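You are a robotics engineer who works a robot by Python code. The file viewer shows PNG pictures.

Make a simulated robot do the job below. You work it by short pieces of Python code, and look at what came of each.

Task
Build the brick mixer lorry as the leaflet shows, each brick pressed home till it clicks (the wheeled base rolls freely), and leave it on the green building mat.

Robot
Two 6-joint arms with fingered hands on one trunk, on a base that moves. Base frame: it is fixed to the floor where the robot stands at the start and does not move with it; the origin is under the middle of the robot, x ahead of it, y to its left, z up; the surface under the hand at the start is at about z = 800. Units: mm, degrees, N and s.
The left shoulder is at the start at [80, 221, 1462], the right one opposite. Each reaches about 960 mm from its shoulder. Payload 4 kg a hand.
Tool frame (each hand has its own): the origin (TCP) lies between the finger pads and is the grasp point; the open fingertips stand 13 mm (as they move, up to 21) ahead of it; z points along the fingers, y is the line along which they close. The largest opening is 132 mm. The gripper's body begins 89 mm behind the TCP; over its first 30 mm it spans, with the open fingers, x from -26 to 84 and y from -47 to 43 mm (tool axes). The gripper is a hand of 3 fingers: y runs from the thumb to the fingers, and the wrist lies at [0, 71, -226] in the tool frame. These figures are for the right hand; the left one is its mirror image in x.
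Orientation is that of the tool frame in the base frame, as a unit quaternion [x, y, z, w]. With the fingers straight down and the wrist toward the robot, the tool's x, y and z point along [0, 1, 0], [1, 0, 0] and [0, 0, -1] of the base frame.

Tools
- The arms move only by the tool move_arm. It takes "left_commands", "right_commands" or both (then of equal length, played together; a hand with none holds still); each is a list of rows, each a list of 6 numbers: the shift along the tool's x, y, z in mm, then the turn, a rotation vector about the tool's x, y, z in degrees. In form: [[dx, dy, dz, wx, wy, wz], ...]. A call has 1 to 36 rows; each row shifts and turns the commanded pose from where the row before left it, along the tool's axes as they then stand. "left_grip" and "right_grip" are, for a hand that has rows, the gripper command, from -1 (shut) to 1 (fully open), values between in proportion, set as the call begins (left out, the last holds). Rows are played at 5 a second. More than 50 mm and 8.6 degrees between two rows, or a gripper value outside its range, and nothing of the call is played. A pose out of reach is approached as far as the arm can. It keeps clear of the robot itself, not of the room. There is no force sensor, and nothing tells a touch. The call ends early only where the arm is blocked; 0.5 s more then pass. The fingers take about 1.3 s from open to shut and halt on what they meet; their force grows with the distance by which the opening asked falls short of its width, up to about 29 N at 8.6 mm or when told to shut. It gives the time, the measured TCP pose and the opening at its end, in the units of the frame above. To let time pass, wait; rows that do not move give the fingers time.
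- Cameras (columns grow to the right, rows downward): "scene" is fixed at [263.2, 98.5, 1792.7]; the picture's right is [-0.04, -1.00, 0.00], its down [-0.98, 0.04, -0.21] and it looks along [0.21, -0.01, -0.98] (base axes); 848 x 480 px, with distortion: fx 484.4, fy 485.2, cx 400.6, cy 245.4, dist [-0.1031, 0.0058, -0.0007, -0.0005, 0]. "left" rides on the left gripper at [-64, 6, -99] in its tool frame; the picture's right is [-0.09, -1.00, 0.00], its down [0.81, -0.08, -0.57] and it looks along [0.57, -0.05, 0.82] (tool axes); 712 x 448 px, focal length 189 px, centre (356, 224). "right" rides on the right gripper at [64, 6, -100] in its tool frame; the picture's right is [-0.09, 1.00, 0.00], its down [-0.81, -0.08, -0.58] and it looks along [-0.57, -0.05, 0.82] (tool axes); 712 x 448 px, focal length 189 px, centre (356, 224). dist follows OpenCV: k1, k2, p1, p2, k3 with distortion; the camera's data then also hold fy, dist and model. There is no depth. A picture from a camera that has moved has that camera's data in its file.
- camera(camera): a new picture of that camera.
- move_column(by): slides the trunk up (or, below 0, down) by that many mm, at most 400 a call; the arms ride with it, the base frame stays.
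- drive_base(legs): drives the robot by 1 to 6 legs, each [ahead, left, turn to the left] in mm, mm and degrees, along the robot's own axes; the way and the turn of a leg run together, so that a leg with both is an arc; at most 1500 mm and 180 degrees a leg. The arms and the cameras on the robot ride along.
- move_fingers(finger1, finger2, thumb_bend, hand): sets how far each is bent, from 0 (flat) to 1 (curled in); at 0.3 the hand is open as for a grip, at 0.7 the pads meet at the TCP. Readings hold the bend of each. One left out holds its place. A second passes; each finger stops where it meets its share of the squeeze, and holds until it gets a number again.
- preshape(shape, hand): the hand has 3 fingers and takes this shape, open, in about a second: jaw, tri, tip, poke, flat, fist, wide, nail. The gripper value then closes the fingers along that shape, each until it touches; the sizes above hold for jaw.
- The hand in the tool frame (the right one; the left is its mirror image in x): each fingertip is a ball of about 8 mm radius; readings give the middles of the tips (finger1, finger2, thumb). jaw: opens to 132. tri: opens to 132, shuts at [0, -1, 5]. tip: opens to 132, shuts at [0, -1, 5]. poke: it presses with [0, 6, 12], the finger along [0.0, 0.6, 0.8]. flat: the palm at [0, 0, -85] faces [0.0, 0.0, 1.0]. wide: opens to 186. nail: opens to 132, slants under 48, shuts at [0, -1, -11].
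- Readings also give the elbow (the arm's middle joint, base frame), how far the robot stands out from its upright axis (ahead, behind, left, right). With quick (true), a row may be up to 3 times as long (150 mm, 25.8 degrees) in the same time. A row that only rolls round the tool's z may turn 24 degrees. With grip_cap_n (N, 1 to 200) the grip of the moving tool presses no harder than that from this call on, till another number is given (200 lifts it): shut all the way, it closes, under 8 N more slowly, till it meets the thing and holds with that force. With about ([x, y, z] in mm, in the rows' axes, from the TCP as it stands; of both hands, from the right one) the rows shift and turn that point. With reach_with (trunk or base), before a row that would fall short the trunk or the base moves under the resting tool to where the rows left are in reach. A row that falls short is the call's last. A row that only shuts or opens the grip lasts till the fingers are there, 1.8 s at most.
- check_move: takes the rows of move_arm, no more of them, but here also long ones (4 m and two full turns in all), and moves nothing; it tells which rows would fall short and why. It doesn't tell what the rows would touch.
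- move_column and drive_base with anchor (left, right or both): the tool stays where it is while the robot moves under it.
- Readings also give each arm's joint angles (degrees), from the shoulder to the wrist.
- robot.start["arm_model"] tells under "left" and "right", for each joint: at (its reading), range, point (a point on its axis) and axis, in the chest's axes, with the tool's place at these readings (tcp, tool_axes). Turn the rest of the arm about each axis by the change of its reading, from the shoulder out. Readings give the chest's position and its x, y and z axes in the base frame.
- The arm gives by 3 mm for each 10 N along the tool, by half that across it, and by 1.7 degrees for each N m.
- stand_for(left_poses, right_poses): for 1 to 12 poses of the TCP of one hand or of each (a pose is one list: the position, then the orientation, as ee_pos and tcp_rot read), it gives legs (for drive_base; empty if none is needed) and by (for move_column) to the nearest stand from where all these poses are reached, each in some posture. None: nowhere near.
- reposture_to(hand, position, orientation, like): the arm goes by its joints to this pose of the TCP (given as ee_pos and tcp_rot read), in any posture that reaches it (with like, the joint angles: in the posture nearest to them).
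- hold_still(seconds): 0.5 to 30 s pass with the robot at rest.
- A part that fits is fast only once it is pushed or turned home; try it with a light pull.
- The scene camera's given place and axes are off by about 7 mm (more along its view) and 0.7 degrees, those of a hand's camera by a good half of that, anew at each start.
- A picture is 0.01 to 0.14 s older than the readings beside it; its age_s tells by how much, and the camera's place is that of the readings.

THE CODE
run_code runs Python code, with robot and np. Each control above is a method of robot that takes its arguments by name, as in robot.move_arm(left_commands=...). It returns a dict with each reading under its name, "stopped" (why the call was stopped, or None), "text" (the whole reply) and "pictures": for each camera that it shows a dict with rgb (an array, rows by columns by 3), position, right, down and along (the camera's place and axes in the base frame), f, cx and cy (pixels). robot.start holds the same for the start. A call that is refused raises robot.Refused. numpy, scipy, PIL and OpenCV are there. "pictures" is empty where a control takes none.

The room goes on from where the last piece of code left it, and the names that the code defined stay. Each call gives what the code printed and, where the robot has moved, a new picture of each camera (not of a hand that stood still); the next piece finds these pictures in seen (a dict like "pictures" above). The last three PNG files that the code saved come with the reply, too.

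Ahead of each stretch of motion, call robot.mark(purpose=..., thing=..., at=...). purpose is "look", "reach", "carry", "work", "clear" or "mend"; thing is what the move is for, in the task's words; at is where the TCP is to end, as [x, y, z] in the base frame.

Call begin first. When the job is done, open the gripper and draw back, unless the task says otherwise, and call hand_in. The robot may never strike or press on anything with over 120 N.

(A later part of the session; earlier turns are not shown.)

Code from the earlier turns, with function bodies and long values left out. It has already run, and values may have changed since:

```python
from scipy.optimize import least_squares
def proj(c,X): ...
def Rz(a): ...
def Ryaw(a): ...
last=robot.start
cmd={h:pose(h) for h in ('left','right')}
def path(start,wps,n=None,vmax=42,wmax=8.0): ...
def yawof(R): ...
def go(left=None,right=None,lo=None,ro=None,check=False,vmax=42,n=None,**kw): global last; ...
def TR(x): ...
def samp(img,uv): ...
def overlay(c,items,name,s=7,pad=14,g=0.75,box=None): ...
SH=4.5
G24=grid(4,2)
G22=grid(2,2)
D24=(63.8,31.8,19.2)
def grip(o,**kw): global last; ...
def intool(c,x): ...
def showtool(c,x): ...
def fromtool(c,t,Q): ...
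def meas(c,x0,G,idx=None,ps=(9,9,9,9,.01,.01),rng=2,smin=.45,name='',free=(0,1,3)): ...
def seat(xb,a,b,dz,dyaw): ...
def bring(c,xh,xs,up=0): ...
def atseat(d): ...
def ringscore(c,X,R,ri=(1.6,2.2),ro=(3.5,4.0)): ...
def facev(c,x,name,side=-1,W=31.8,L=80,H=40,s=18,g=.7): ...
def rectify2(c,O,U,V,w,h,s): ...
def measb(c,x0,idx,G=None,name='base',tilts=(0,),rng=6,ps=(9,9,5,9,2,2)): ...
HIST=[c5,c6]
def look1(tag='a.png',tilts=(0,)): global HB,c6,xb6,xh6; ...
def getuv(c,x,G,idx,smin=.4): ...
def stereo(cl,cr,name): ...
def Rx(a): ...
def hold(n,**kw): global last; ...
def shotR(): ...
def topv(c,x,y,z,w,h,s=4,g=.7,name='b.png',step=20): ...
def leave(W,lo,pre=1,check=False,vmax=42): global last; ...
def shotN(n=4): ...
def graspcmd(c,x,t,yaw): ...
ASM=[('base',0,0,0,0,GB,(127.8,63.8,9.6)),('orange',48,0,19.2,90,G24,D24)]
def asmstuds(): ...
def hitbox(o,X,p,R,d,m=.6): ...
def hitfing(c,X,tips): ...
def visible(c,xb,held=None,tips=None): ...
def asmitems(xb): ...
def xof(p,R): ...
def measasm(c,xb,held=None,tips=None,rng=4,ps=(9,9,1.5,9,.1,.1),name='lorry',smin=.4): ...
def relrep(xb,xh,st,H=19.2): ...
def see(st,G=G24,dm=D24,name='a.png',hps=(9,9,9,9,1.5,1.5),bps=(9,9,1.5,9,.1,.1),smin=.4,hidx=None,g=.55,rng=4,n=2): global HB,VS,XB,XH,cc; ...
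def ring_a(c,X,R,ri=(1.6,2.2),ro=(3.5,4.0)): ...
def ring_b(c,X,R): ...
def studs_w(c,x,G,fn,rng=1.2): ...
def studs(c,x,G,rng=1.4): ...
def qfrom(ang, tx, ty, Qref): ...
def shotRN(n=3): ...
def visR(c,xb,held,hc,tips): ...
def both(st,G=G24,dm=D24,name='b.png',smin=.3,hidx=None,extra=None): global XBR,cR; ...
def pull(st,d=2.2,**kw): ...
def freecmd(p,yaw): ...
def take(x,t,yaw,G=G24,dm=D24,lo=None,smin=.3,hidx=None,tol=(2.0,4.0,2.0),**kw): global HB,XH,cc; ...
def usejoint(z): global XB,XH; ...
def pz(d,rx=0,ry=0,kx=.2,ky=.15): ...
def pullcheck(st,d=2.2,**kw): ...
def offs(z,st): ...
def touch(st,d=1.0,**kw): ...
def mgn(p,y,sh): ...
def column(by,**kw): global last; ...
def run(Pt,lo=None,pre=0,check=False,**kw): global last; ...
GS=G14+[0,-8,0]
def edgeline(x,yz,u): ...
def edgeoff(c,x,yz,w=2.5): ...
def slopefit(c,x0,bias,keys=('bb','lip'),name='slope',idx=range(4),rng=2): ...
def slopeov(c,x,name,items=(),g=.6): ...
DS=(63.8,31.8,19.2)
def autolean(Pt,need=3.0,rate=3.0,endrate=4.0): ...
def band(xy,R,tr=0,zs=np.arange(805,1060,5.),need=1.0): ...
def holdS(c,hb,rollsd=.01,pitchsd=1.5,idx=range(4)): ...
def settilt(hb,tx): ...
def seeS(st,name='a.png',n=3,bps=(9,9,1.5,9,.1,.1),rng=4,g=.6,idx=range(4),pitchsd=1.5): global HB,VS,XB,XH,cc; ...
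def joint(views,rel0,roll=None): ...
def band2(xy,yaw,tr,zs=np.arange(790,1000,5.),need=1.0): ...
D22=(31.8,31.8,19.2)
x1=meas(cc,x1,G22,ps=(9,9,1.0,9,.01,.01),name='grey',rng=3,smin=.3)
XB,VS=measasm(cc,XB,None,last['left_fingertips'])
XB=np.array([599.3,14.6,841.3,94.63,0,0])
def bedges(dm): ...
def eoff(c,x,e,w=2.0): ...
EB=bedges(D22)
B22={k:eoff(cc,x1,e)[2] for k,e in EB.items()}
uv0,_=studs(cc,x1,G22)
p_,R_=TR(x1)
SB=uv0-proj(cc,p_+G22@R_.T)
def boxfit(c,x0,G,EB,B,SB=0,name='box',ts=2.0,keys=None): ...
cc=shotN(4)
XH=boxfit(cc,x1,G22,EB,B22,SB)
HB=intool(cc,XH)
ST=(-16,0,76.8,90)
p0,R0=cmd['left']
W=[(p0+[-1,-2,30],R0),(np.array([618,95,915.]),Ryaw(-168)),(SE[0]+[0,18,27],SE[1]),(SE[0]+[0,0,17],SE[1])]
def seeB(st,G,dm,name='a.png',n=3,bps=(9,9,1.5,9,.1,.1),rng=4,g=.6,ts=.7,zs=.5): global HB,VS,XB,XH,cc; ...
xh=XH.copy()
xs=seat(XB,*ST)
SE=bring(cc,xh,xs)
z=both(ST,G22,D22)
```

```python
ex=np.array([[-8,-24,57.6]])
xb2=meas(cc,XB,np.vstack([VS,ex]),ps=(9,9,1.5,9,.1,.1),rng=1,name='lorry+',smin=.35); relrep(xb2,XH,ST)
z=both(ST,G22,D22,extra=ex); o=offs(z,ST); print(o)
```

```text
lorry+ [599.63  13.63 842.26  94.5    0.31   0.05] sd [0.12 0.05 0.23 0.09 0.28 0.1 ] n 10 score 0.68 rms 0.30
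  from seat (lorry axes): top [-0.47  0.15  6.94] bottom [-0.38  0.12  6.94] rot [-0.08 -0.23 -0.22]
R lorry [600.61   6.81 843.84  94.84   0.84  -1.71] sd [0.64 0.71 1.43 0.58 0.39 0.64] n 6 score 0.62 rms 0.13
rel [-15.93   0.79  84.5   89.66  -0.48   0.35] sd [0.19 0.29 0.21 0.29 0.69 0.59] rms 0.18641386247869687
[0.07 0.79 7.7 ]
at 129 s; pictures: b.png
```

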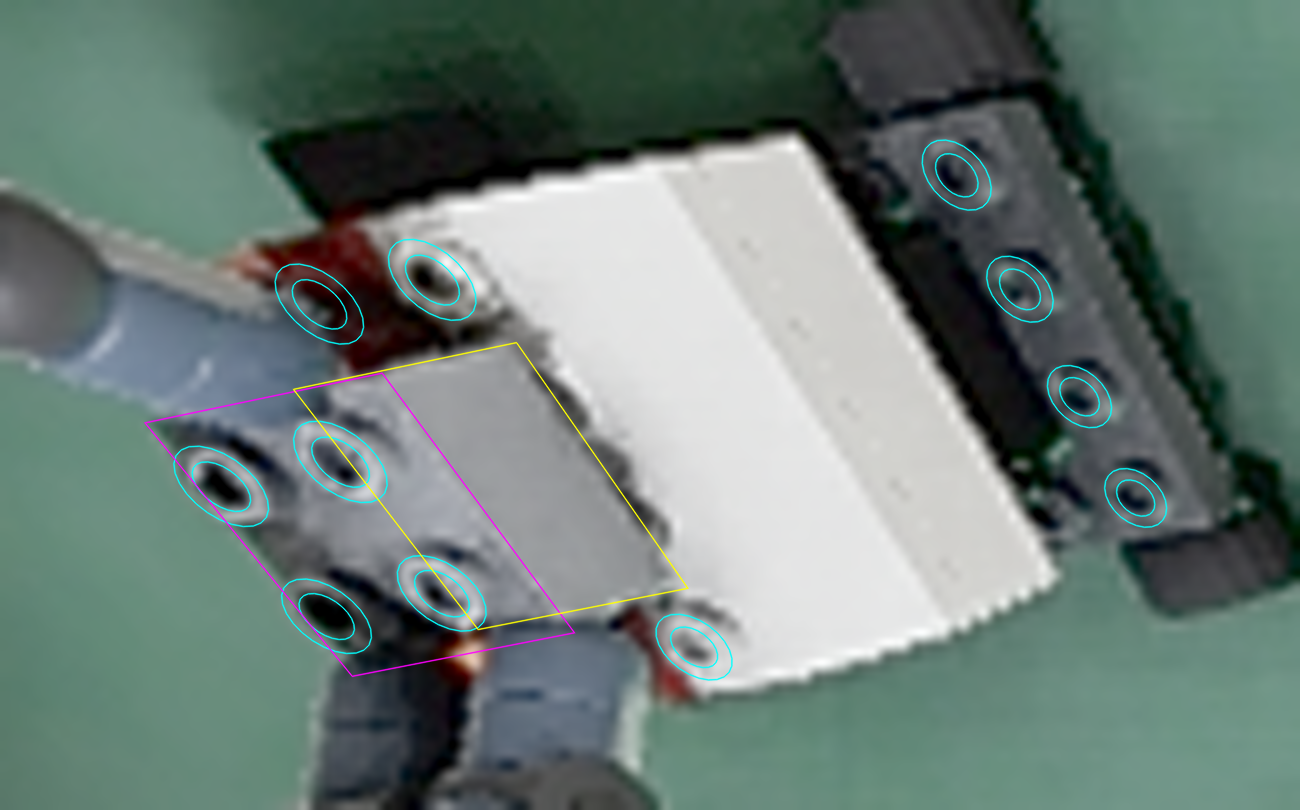

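```python
for nm,e in (('L',((2,31.9,51.6),(14,31.9,42.4))),('R',((2,-31.9,51.6),(14,-31.9,42.4))),('Rtop',((-12,-31.9,53.1),(-1,-31.9,53.1))),('oL',((34,31.75,14.7),(62,31.75,14.7))),('oR',((34,-32.05,14.7),(62,-32.05,14.7))),('ridgeR',((0,-30,53.1),(0,-20,53.1))),('ridgeL',((0,30,53.1),(0,20,53.1))),('lip',((15.9,-25,40.9),(15.9,25,40.9)))):
    r=eoff(cc,XB,e); print(nm,r[1].round(2),round(r[2],2),round(r[3]))
for nm,e in (('bb',EB['bb']),('bt',EB['bt']),('ft',EB['ft']),('vertR',((-15.9,-15.9,-7),(-15.9,-15.9,-21))),('vertL',((15.9,-15.9,-19),(15.9,-15.9,-23))),('topR',((-15.9,-14,-4.5),(-15.9,-8,-4.5)))):
    r=eoff(cc,XH,e); print('grey',nm,r[1].round(2),round(r[2],2),round(r[3]))
overlay(cc,[(XH,G22,D22),(seat(XB,0,0,57.6,-90),GS,DS)],'a.png',s=16,g=.6,pad=10)
```

```text
L [0.99 0.1 ] 0.88 54
R [1.   0.08] 0.79 51
Rtop [0.97 0.24] -0.22 26
oL [ 1.   -0.02] -0.13 143
oR [0.98 0.21] 0.29 81
ridgeR [-0.09  1.  ] 0.23 18
ridgeL [-0.09  1.  ] 0.64 35
lip [-0.09  1.  ] 0.37 14
grey bb [-0.09  1.  ] 0.5 53
grey bt [-0.09  1.  ] 0.78 42
grey ft [-0.09  1.  ] 0.03 62
grey vertR [ 0.98 -0.2 ] -0.04 57
grey vertL [0.95 0.32] 0.33 46
grey topR [0.98 0.19] 0.32 29
at 129 s; pictures: a.png
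```

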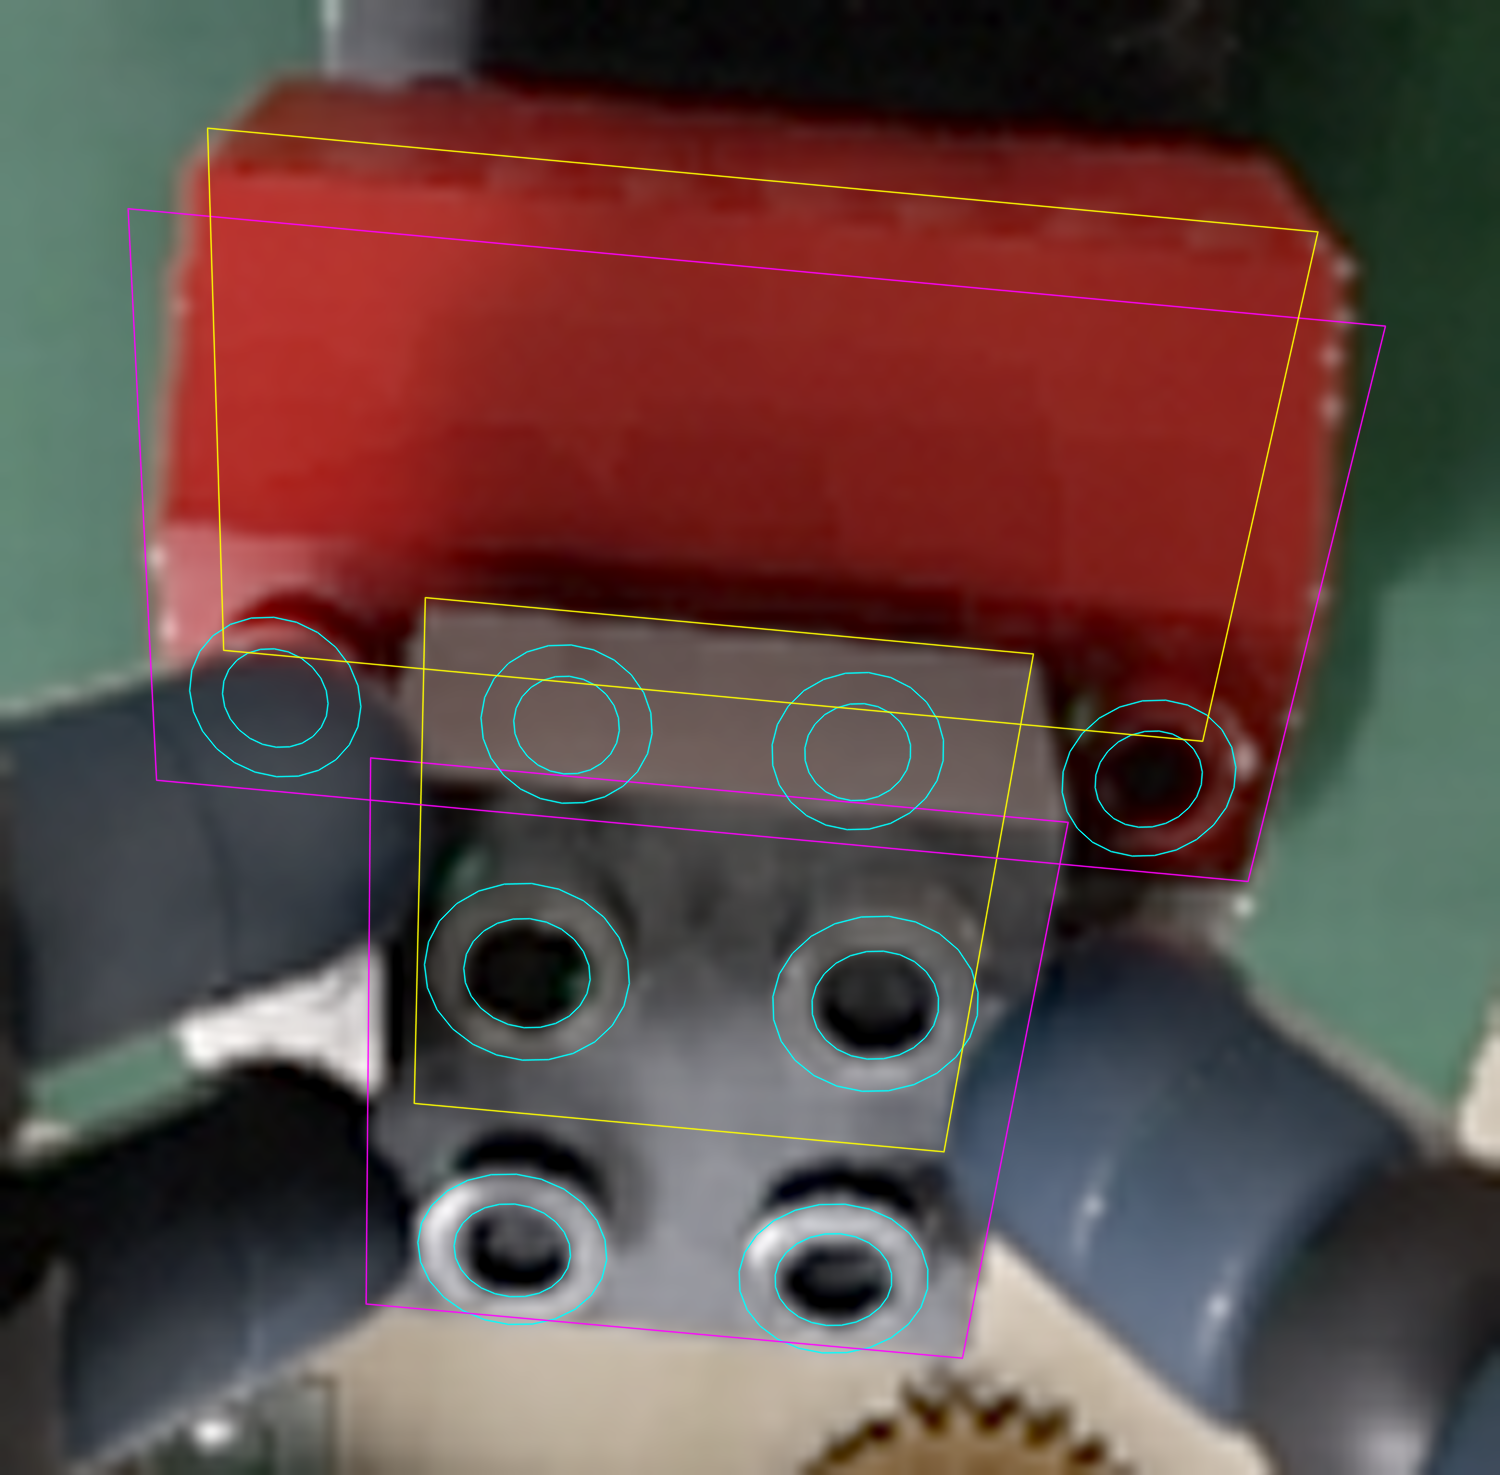

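```python
pb,Rb=TR(XB[:4])
SE=(cmd['left'][0]-Rb@np.array([-0.1,0.3,7.15]),cmd['left'][1])
go([(SE[0]+[0,0,5.2],SE[1]),(SE[0]+[0,0,1.0],SE[1])],vmax=2.1)
seeB(ST,G22,D22,n=4,ts=1.5,zs=1)
z=both(ST,G22,D22); print(offs(z,ST))
```

```text
left t 130.3 pos [602.8   0.2 917.2] yaw -176.5 err [-3.87  1.26  1.96] [ 0.39  0.18 -0.27] open 27.7 tips [[-11.6, 22.6, 5.2], [12.0, 20.8, 5.1], [-0.5, -20.1, 2.0]] stopped None chest [3.1, -0.6, 1542.9]
frames differ 11.78 [0. 0. 0.]
held [ 601.5    -0.65  921.02 -176.17   -0.23   -1.22] sd [0.05 0.31 0.45 0.31 0.63 0.68] n 4 score 0.99 rms 0.03
  in tool [ 0.08  1.8  -4.18] axis angle 0.35 normal tilt x,y 0.09 1.60
lorry [599.83  15.33 841.11  94.64   0.05   0.06] sd [0.1  0.05 0.3  0.11 0.11 0.11] n 9 score 0.69 rms 0.20
  from seat (lorry axes): top [-0.15 -0.31  3.09] bottom [-0.03  0.17  3.1 ] rot [ 1.17 -0.3  -0.81]
R lorry [600.91   7.74 839.11  94.12   1.     0.47] sd [0.9  1.05 2.17 0.81 0.56 0.88] n 5 score 0.70 rms 0.15
rel [-16.46   1.04  80.06  89.48  -1.65   0.66] sd [0.23 0.27 0.24 0.29 0.71 0.54] rms 0.11737675313548221
[-0.46  1.04  3.26]
at 130 s; pictures: scene, left, a.png, b.png
```

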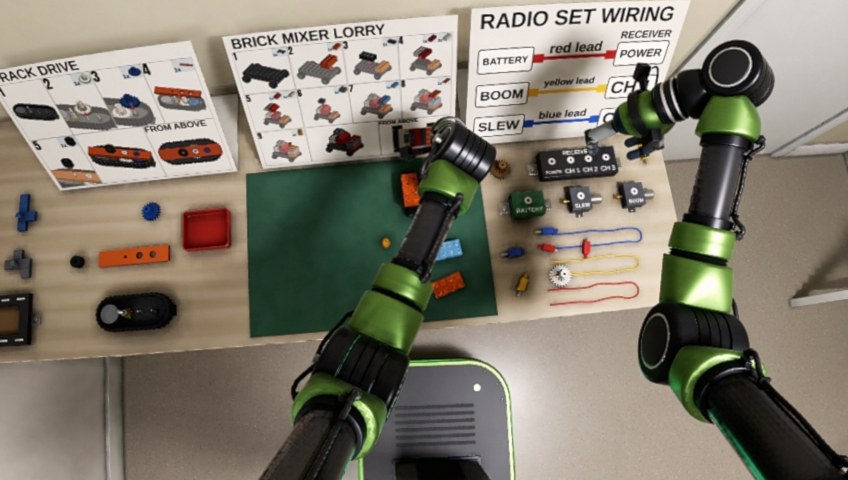

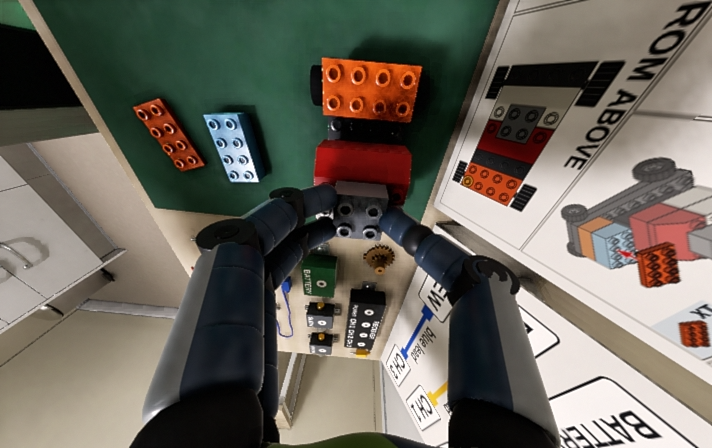

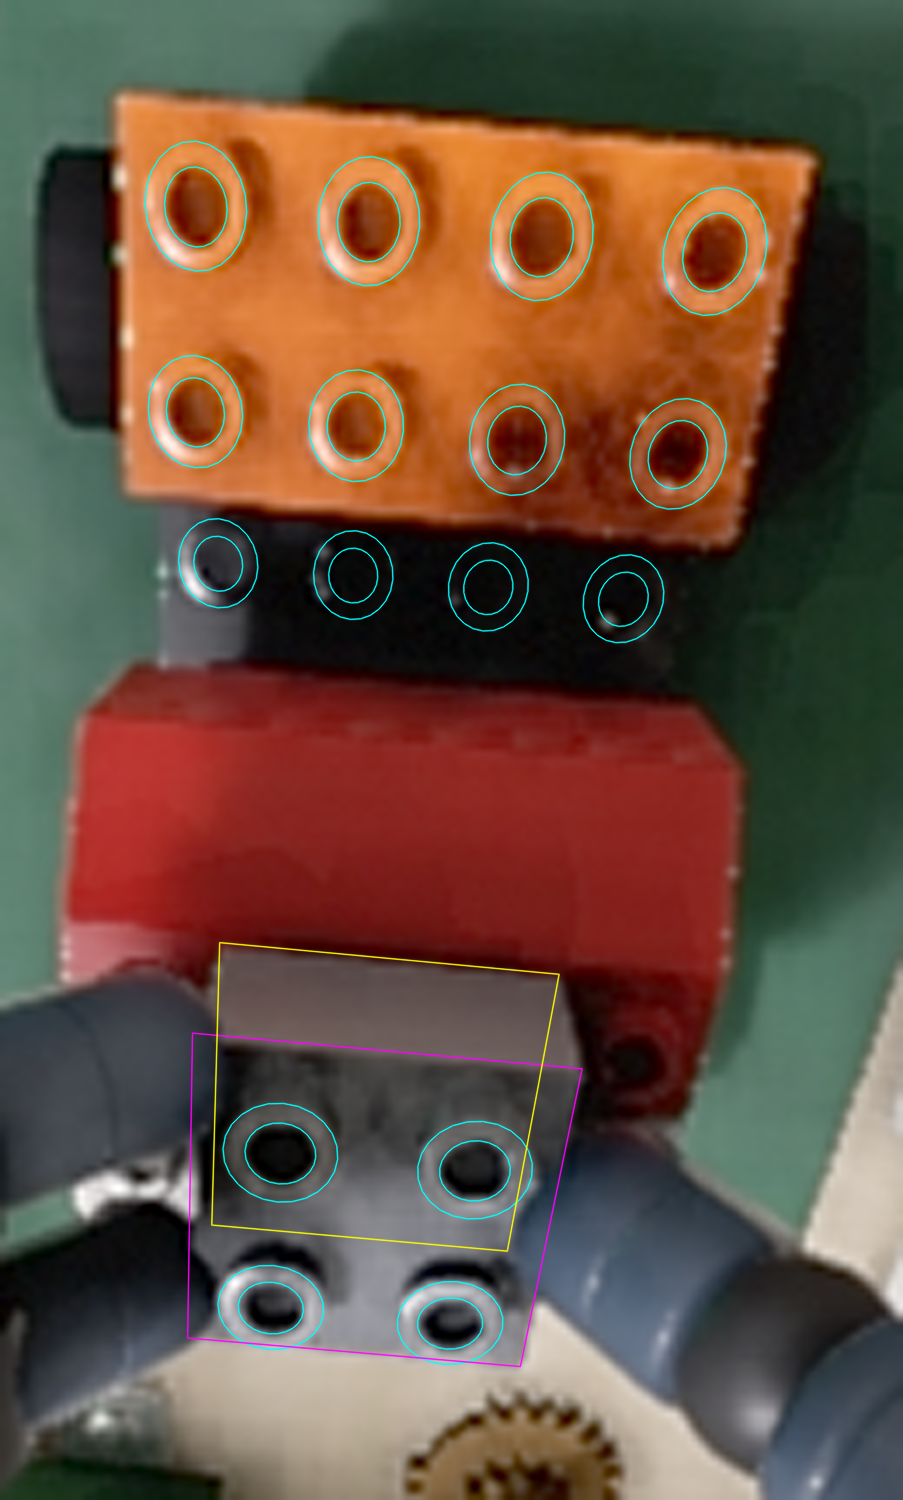

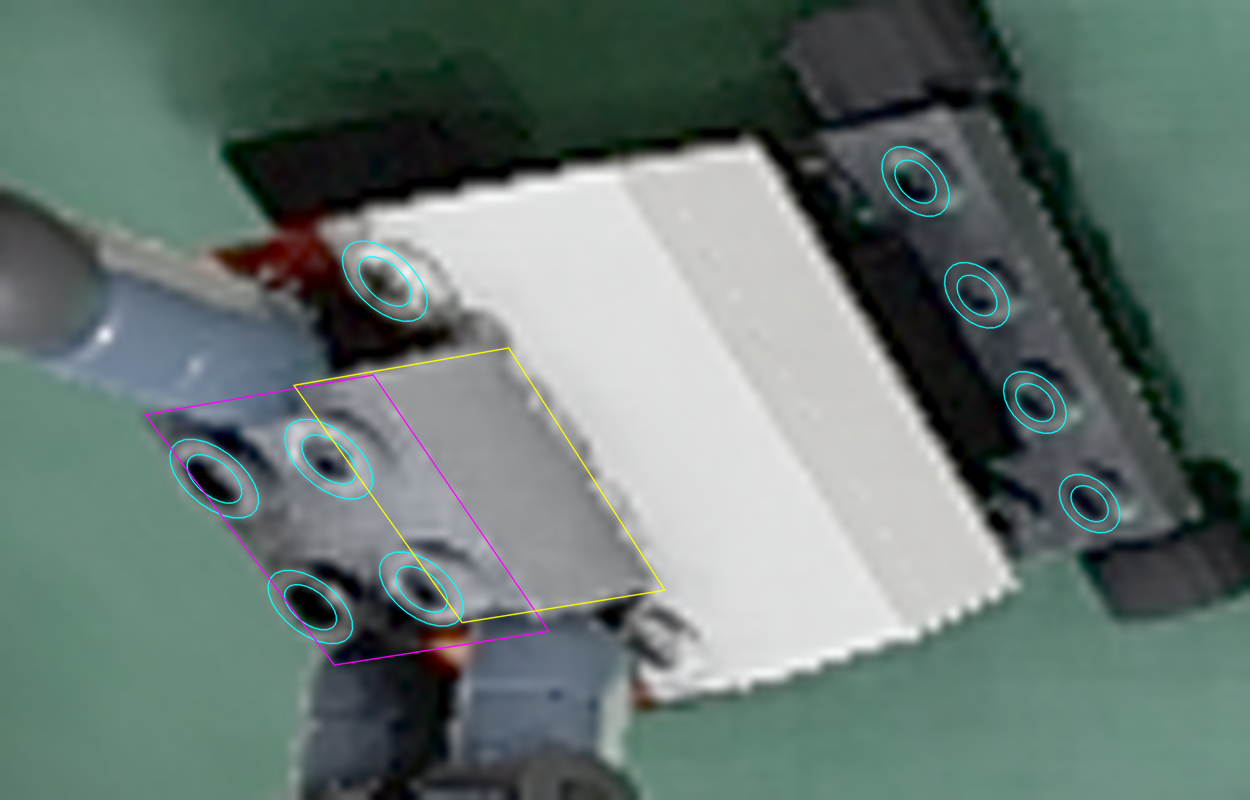

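```python
robot.mark(purpose='work',thing='grey 2x2 brick',at=[602,-1,913])
go([pz(-12,ry=1.3)],vmax=4)
seeB(ST,G22,D22,n=4,ts=2,zs=2,bps=(9,9,1.5,9,.2,.2))
z=both(ST,G22,D22); print(offs(z,ST))
```

```text
left t 131.6 pos [603.1  -0.1 912.3] yaw -176.5 err [-1.17 -0.84 10.06] [ 0.13 -0.73 -0.27] open 29.0 tips [[-11.4, 22.0, 4.6], [11.7, 21.4, 5.8], [0.1, -20.3, 2.0]] stopped None chest [0.4, -1.3, 1542.7]
frames differ 1.96 [-0.2 -0.1  0.1]
held [ 601.28   -2.45  917.83 -176.51   -0.5    -2.04] sd [0.05 0.33 0.48 0.31 0.65 0.68] n 4 score 0.99 rms 0.03
  in tool [ 0.09  2.27 -5.31] axis angle 0.19 normal tilt x,y 0.48 1.16
lorry [599.6   13.43 842.06  94.52  -0.05   0.37] sd [0.1  0.07 0.27 0.09 0.19 0.23] n 10 score 0.71 rms 0.22
  from seat (lorry axes): top [-0.45 -0.49 -1.13] bottom [-0.08  0.37 -1.11] rot [ 2.09 -0.89 -1.02]
R lorry [600.28   8.8  840.45  94.89   1.25  -0.33] sd [0.87 1.   2.03 0.78 0.55 0.82] n 5 score 0.57 rms 0.11
rel [-16.07   0.33  76.5   89.39  -1.37  -0.28] sd [0.21 0.3  0.23 0.31 0.72 0.62] rms 0.2011424967908399
[-0.07  0.33 -0.3 ]
at 132 s; pictures: scene, left, a.png, b.png
```

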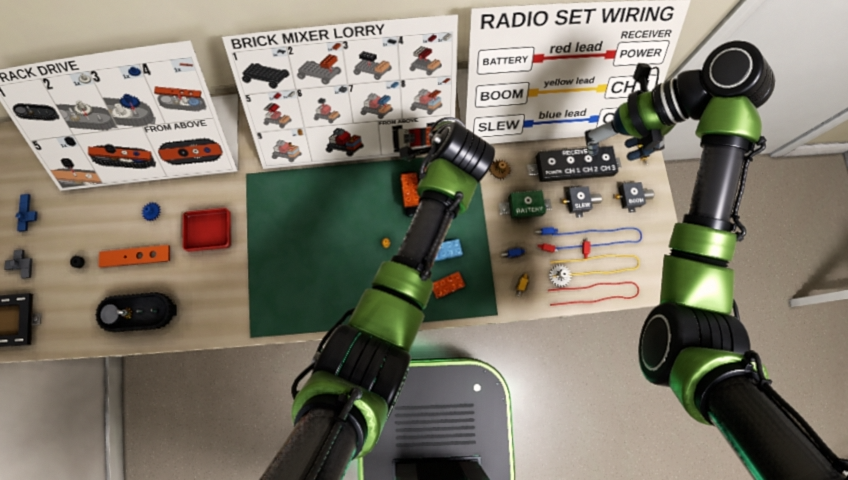

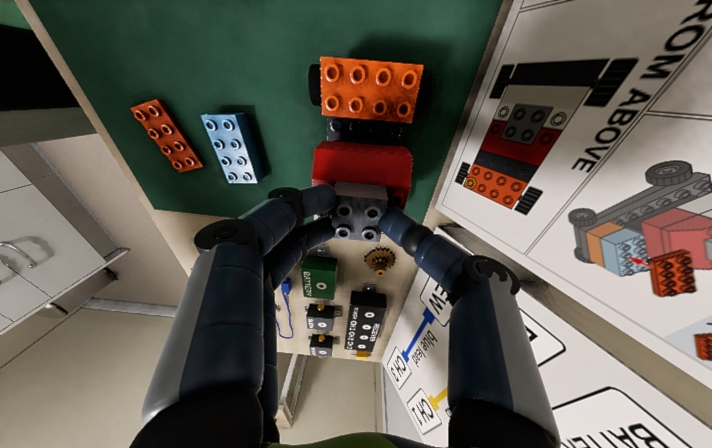

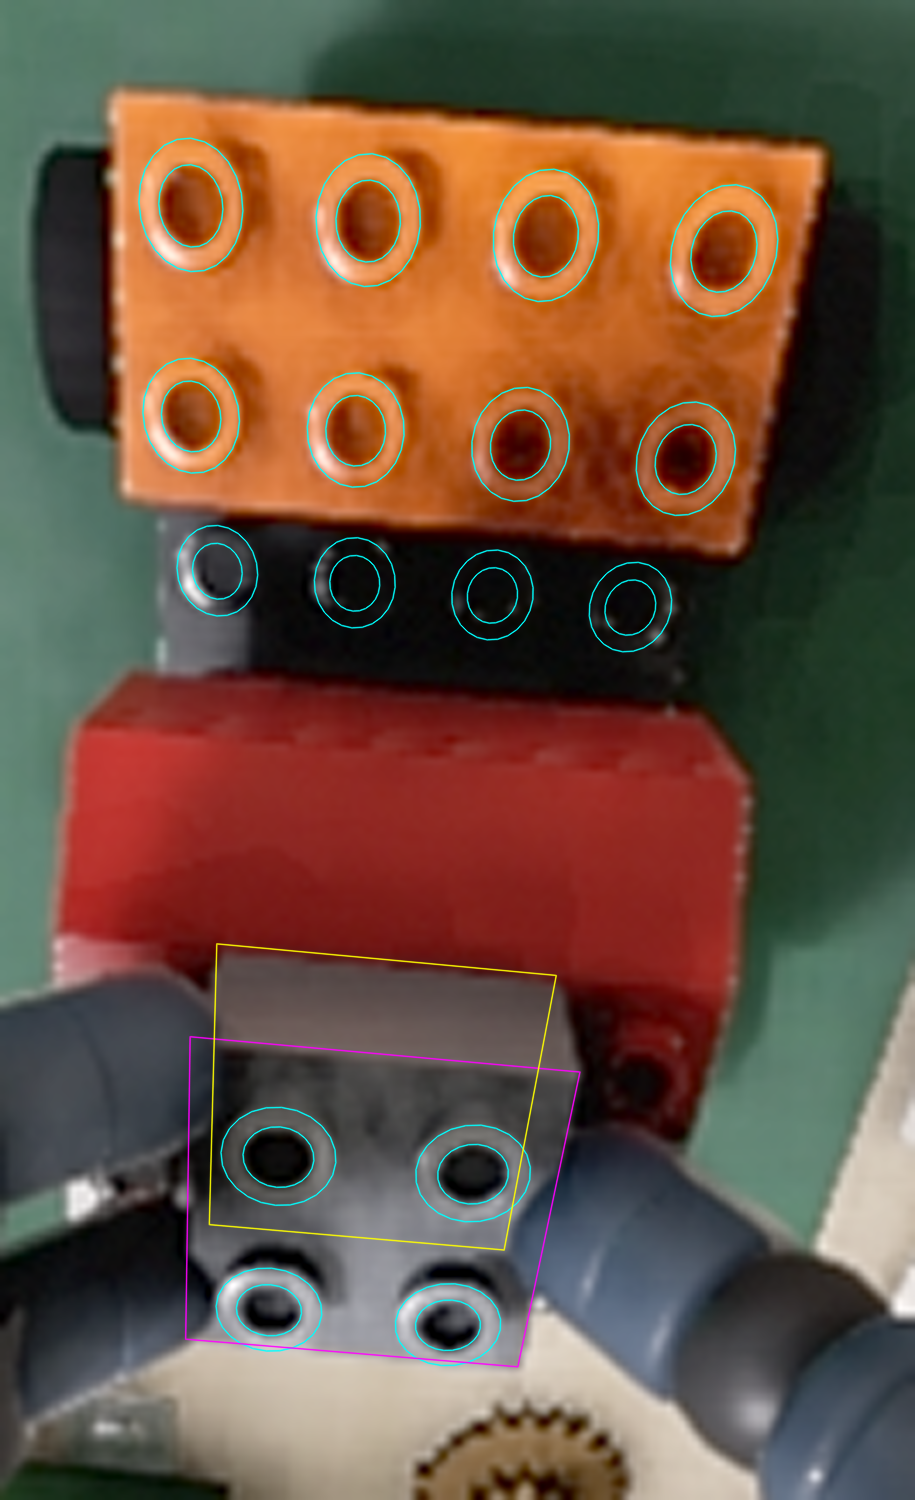

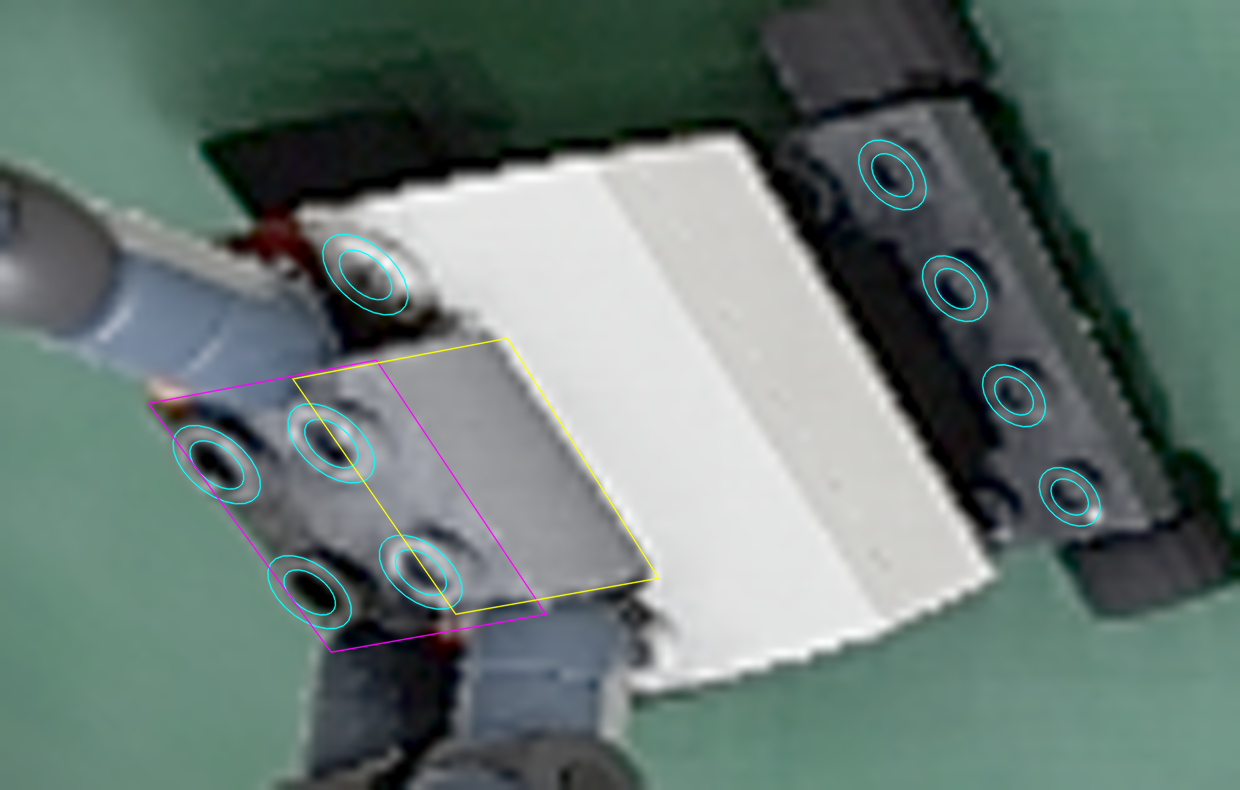

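```python
go([(SE[0]+[0,0,2.0],SE[1])],vmax=5)
seeB(ST,G22,D22,n=4,ts=2,zs=2,bps=(9,9,4,9,.5,.5))
z=both(ST,G22,D22); print(offs(z,ST))
```

```text
left t 132.8 pos [603.7  -0.2 916.1] yaw -176.7 err [-2.97  0.86 -0.14] [ 0.31 -0.07 -0.43] open 29.5 tips [[-11.2, 22.3, 4.7], [11.7, 21.4, 5.8], [0.1, -20.3, 2.0]] stopped None chest [4.5, -0.8, 1542.8]
frames differ 6.29 [0. 0. 0.]
held [ 601.71   -0.52  920.35 -176.29    0.43   -1.26] sd [0.06 0.35 0.52 0.34 0.71 0.73] n 4 score 0.99 rms 0.07
  in tool [-0.13  2.49 -4.51] axis angle 0.25 normal tilt x,y -0.42 1.50
lorry [600.8   14.25 843.74  94.7   -0.25   1.14] sd [0.14 0.08 0.27 0.09 0.4  0.25] n 10 score 0.69 rms 0.20
  from seat (lorry axes): top [-0.31 -0.04 -0.51] bottom [-0.01  0.59 -0.5 ] rot [ 1.52 -0.73 -0.97]
R lorry [600.25   7.12 840.83  95.58   0.84  -0.35] sd [0.85 0.97 1.99 0.78 0.54 0.82] n 5 score 0.70 rms 0.10
rel [-15.9    0.59  77.18  89.36  -1.12   0.03] sd [0.21 0.24 0.23 0.3  0.73 0.56] rms 0.11703807091681329
[0.1  0.59 0.38]
at 133 s; pictures: scene, left, a.png, b.png
```

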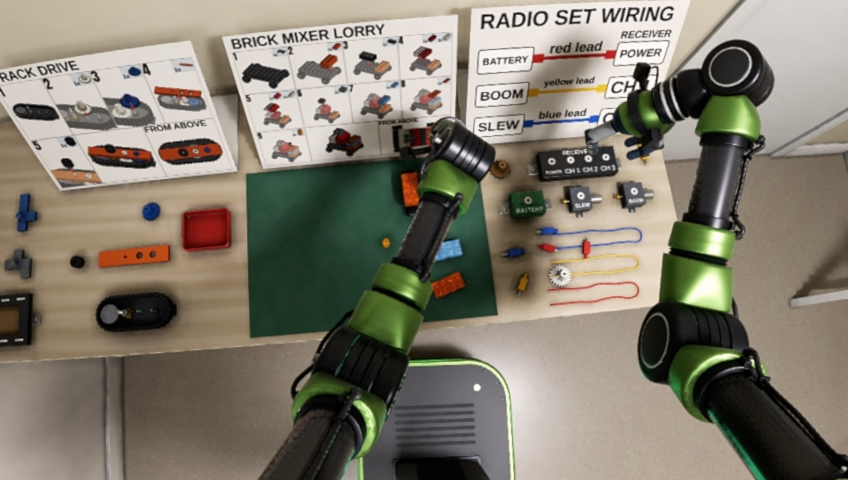

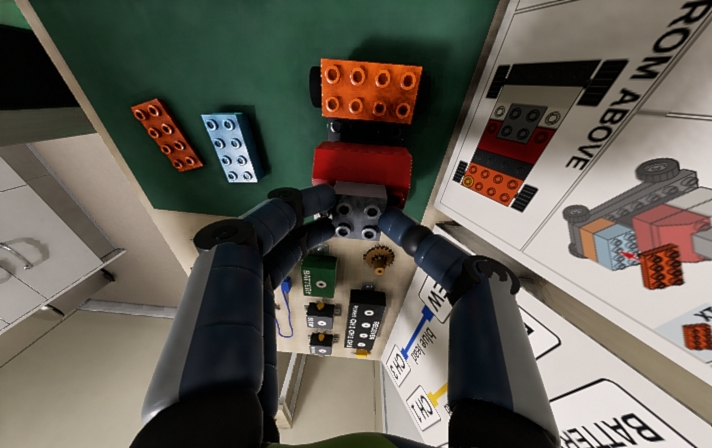

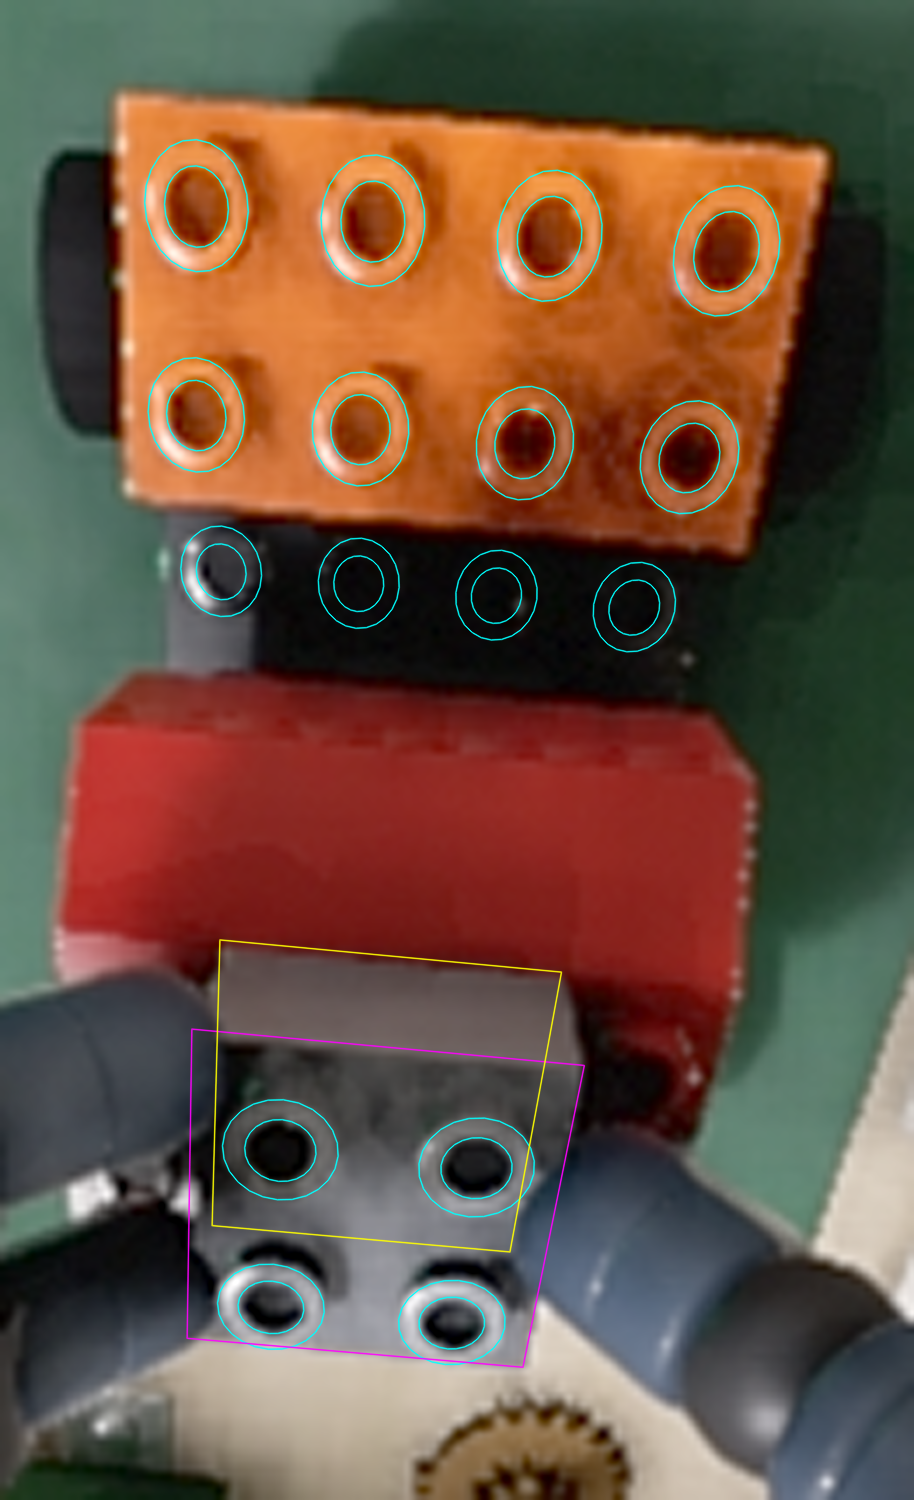

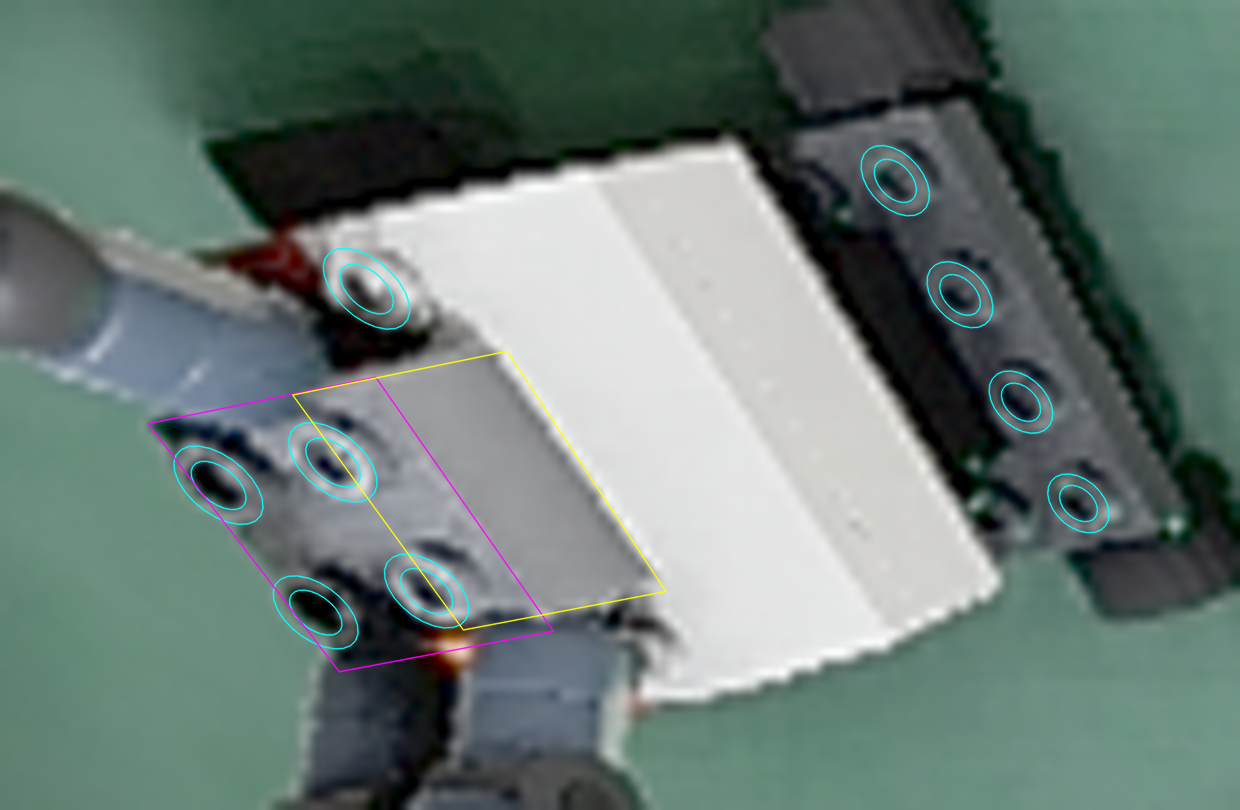

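```python
ASM.append(('grey',-16,0,76.8,90,G22,D22))
robot.mark(purpose='clear',thing='grey 2x2 brick',at=[600,-1,945])
go([(SE[0]+[0,0,-1.0],SE[1])],n=1)
grip(50)
W=[(SE[0]+[0,0,22],SE[1]),(np.array([560,-4,945.]),Ryaw(-148)),(np.array([492,-5,900.]),Ryaw(-105)),freecmd([472.5,-5.5,858],-81.5)]
Pt=autolean(path(cmd['left'],W),need=1.5)
for p,R in Pt: print(p.round(0),round(yawof(R)),(p+R@[0,-49,4]).round(0))
run(Pt,check=True)
```

```text
left t 133.5 pos [602.3  -1.4 914.2] yaw -176.7 err [-4.37 -0.34  0.96] [ 0.31 -0.07 -0.43] open 29.5 tips [[-11.2, 22.3, 4.7], [11.7, 21.4, 5.8], [0.1, -20.3, 2.0]] stopped None chest [4.3, -0.8, 1543.0]
left t 134.6 pos [602.9  -0.8 911.9] yaw -176.7 err [-3.77  0.26 -1.34] [ 0.31 -0.07 -0.43] open 50.0 tips [[-11.8, 32.6, 4.6], [12.1, 32.6, 6.1], [-0.5, -34.0, 3.5]] stopped None chest [4.2, -0.8, 1542.9]
need [0. 0. 0. 0. 0. 0. 0. 0. 0. 0. 0. 0. 0.] lean [0. 0. 0. 0. 0. 0. 0. 0. 0. 0. 0. 0. 0.]
[607.  -1. 936.] -176 [655.   2. 930.]
[600.  -2. 941.] -168 [647.   9. 936.]
[583.  -3. 944.] -159 [629.  14. 939.]
[565.  -4. 945.] -151 [608.  20. 941.]
[551.  -4. 944.] -143 [590.  26. 940.]
[536.  -4. 938.] -134 [570.  31. 934.]
[521.  -5. 929.] -126 [550.  35. 925.]
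[507.  -5. 917.] -117 [530.  39. 913.]
[496.  -5. 905.] -109 [512.  42. 901.]
[488.  -5. 893.] -100 [496.  43. 889.]
[481.  -5. 878.] -92 [482.  44. 874.]
[476.  -5. 864.] -85 [472.  43. 860.]
[475.  -6. 857.] -82 [468.  43. 853.]
13 rows, max turn 8.483395075070067 every row is in reach
left fingertips at the last pose, as now bent (base frame): [[464.0, -38.0, 851.0], [488.0, -35.0, 850.0], [467.0, 30.0, 852.0]]
at 135 s; pictures: scene, left
```

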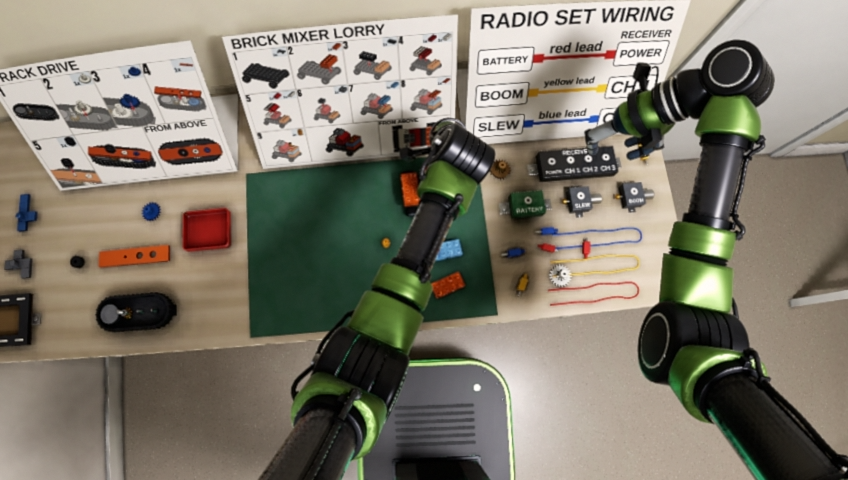

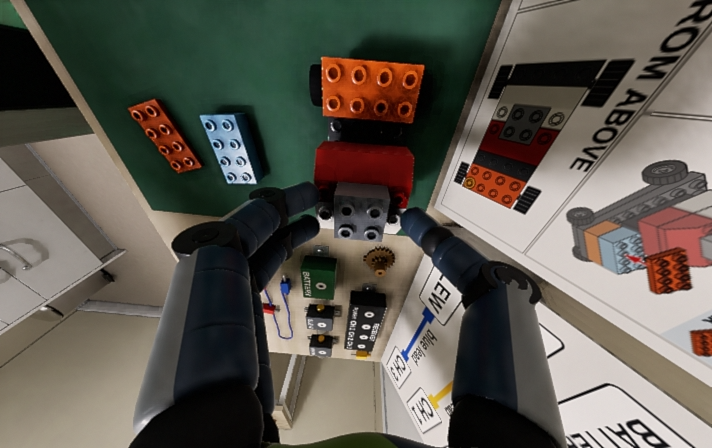

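```python
cc=shotN(4); XB=np.array([599.8,14.0,841.3,94.6,0,0])
S_=np.vstack([seat(np.zeros(4),47.8,-.15,19.2,90)[:3]+G24@Rz(90).T,[[-8,-24,57.6],[-24,24,57.6]]])
XB=meas(cc,XB,S_,ps=(9,9,1.5,9,.2,.2),rng=3,name='lorry',smin=.35)
xg=meas(cc,seat(XB,*ST),G22,ps=(9,9,2,.1,1,1),name='grey',smin=.3); relrep(XB,xg,ST)
overlay(cc,[(XB,S_,None),(seat(XB,*ST),G22,D22)],'a.png',s=12,g=.6,pad=15)
robot.mark(purpose='reach',thing='blue brick',at=[473,-6,822])
run(Pt,lo=80)
cc=shotN(2); x1=meas(cc,[472.7,-5.5,828.0,-81.5],G24,ps=(9,9,1.5,9,.01,.01),name='blue',rng=5,smin=.3); showtool(cc,x1)
overlay(cc,[(x1,G24,D24)],'b.png',s=10,pad=25)
```

```text
frames differ 2.45 [0. 0. 0.]
lorry [600.47  14.3  842.62  94.73   0.02   0.9 ] sd [0.1  0.16 0.47 0.09 0.17 0.49] n 10 score 0.91 rms 0.17
grey [602.04  -1.53 918.23 184.71   0.1   -0.4 ] sd [0.07 0.34 0.5  0.1  0.6  0.51] n 4 score 0.99 rms 0.07
  from seat (lorry axes): top [-1.09 -0.22 -1.46] bottom [-0.76 -0.07 -1.45] rot [ 0.37 -0.8  -0.02]
left t 137.8 pos [470.3  -2.7 855.9] yaw -81.9 err [-4.5  2.8 -1.4] [ 0.47 -0.19 -0.35] open 79.3 tips [[-12.0, 47.2, 5.0], [12.1, 48.0, 5.7], [0.9, -48.8, 3.9]] stopped None chest [4.0, -1.0, 1542.9]
frames differ 6.93 [0. 0. 0.]
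blue [472.59  -6.39 829.66 -80.42   0.    -0.  ] sd [0.14 0.05 0.26 0.13 0.01 0.01] n 8 score 0.81 rms 0.06
  in tool [ 0.67  2.1  28.08] axis angle 1.39 normal tilt x,y 0.54 -0.38
at 138 s; pictures: scene, left, a.png, b.png
```

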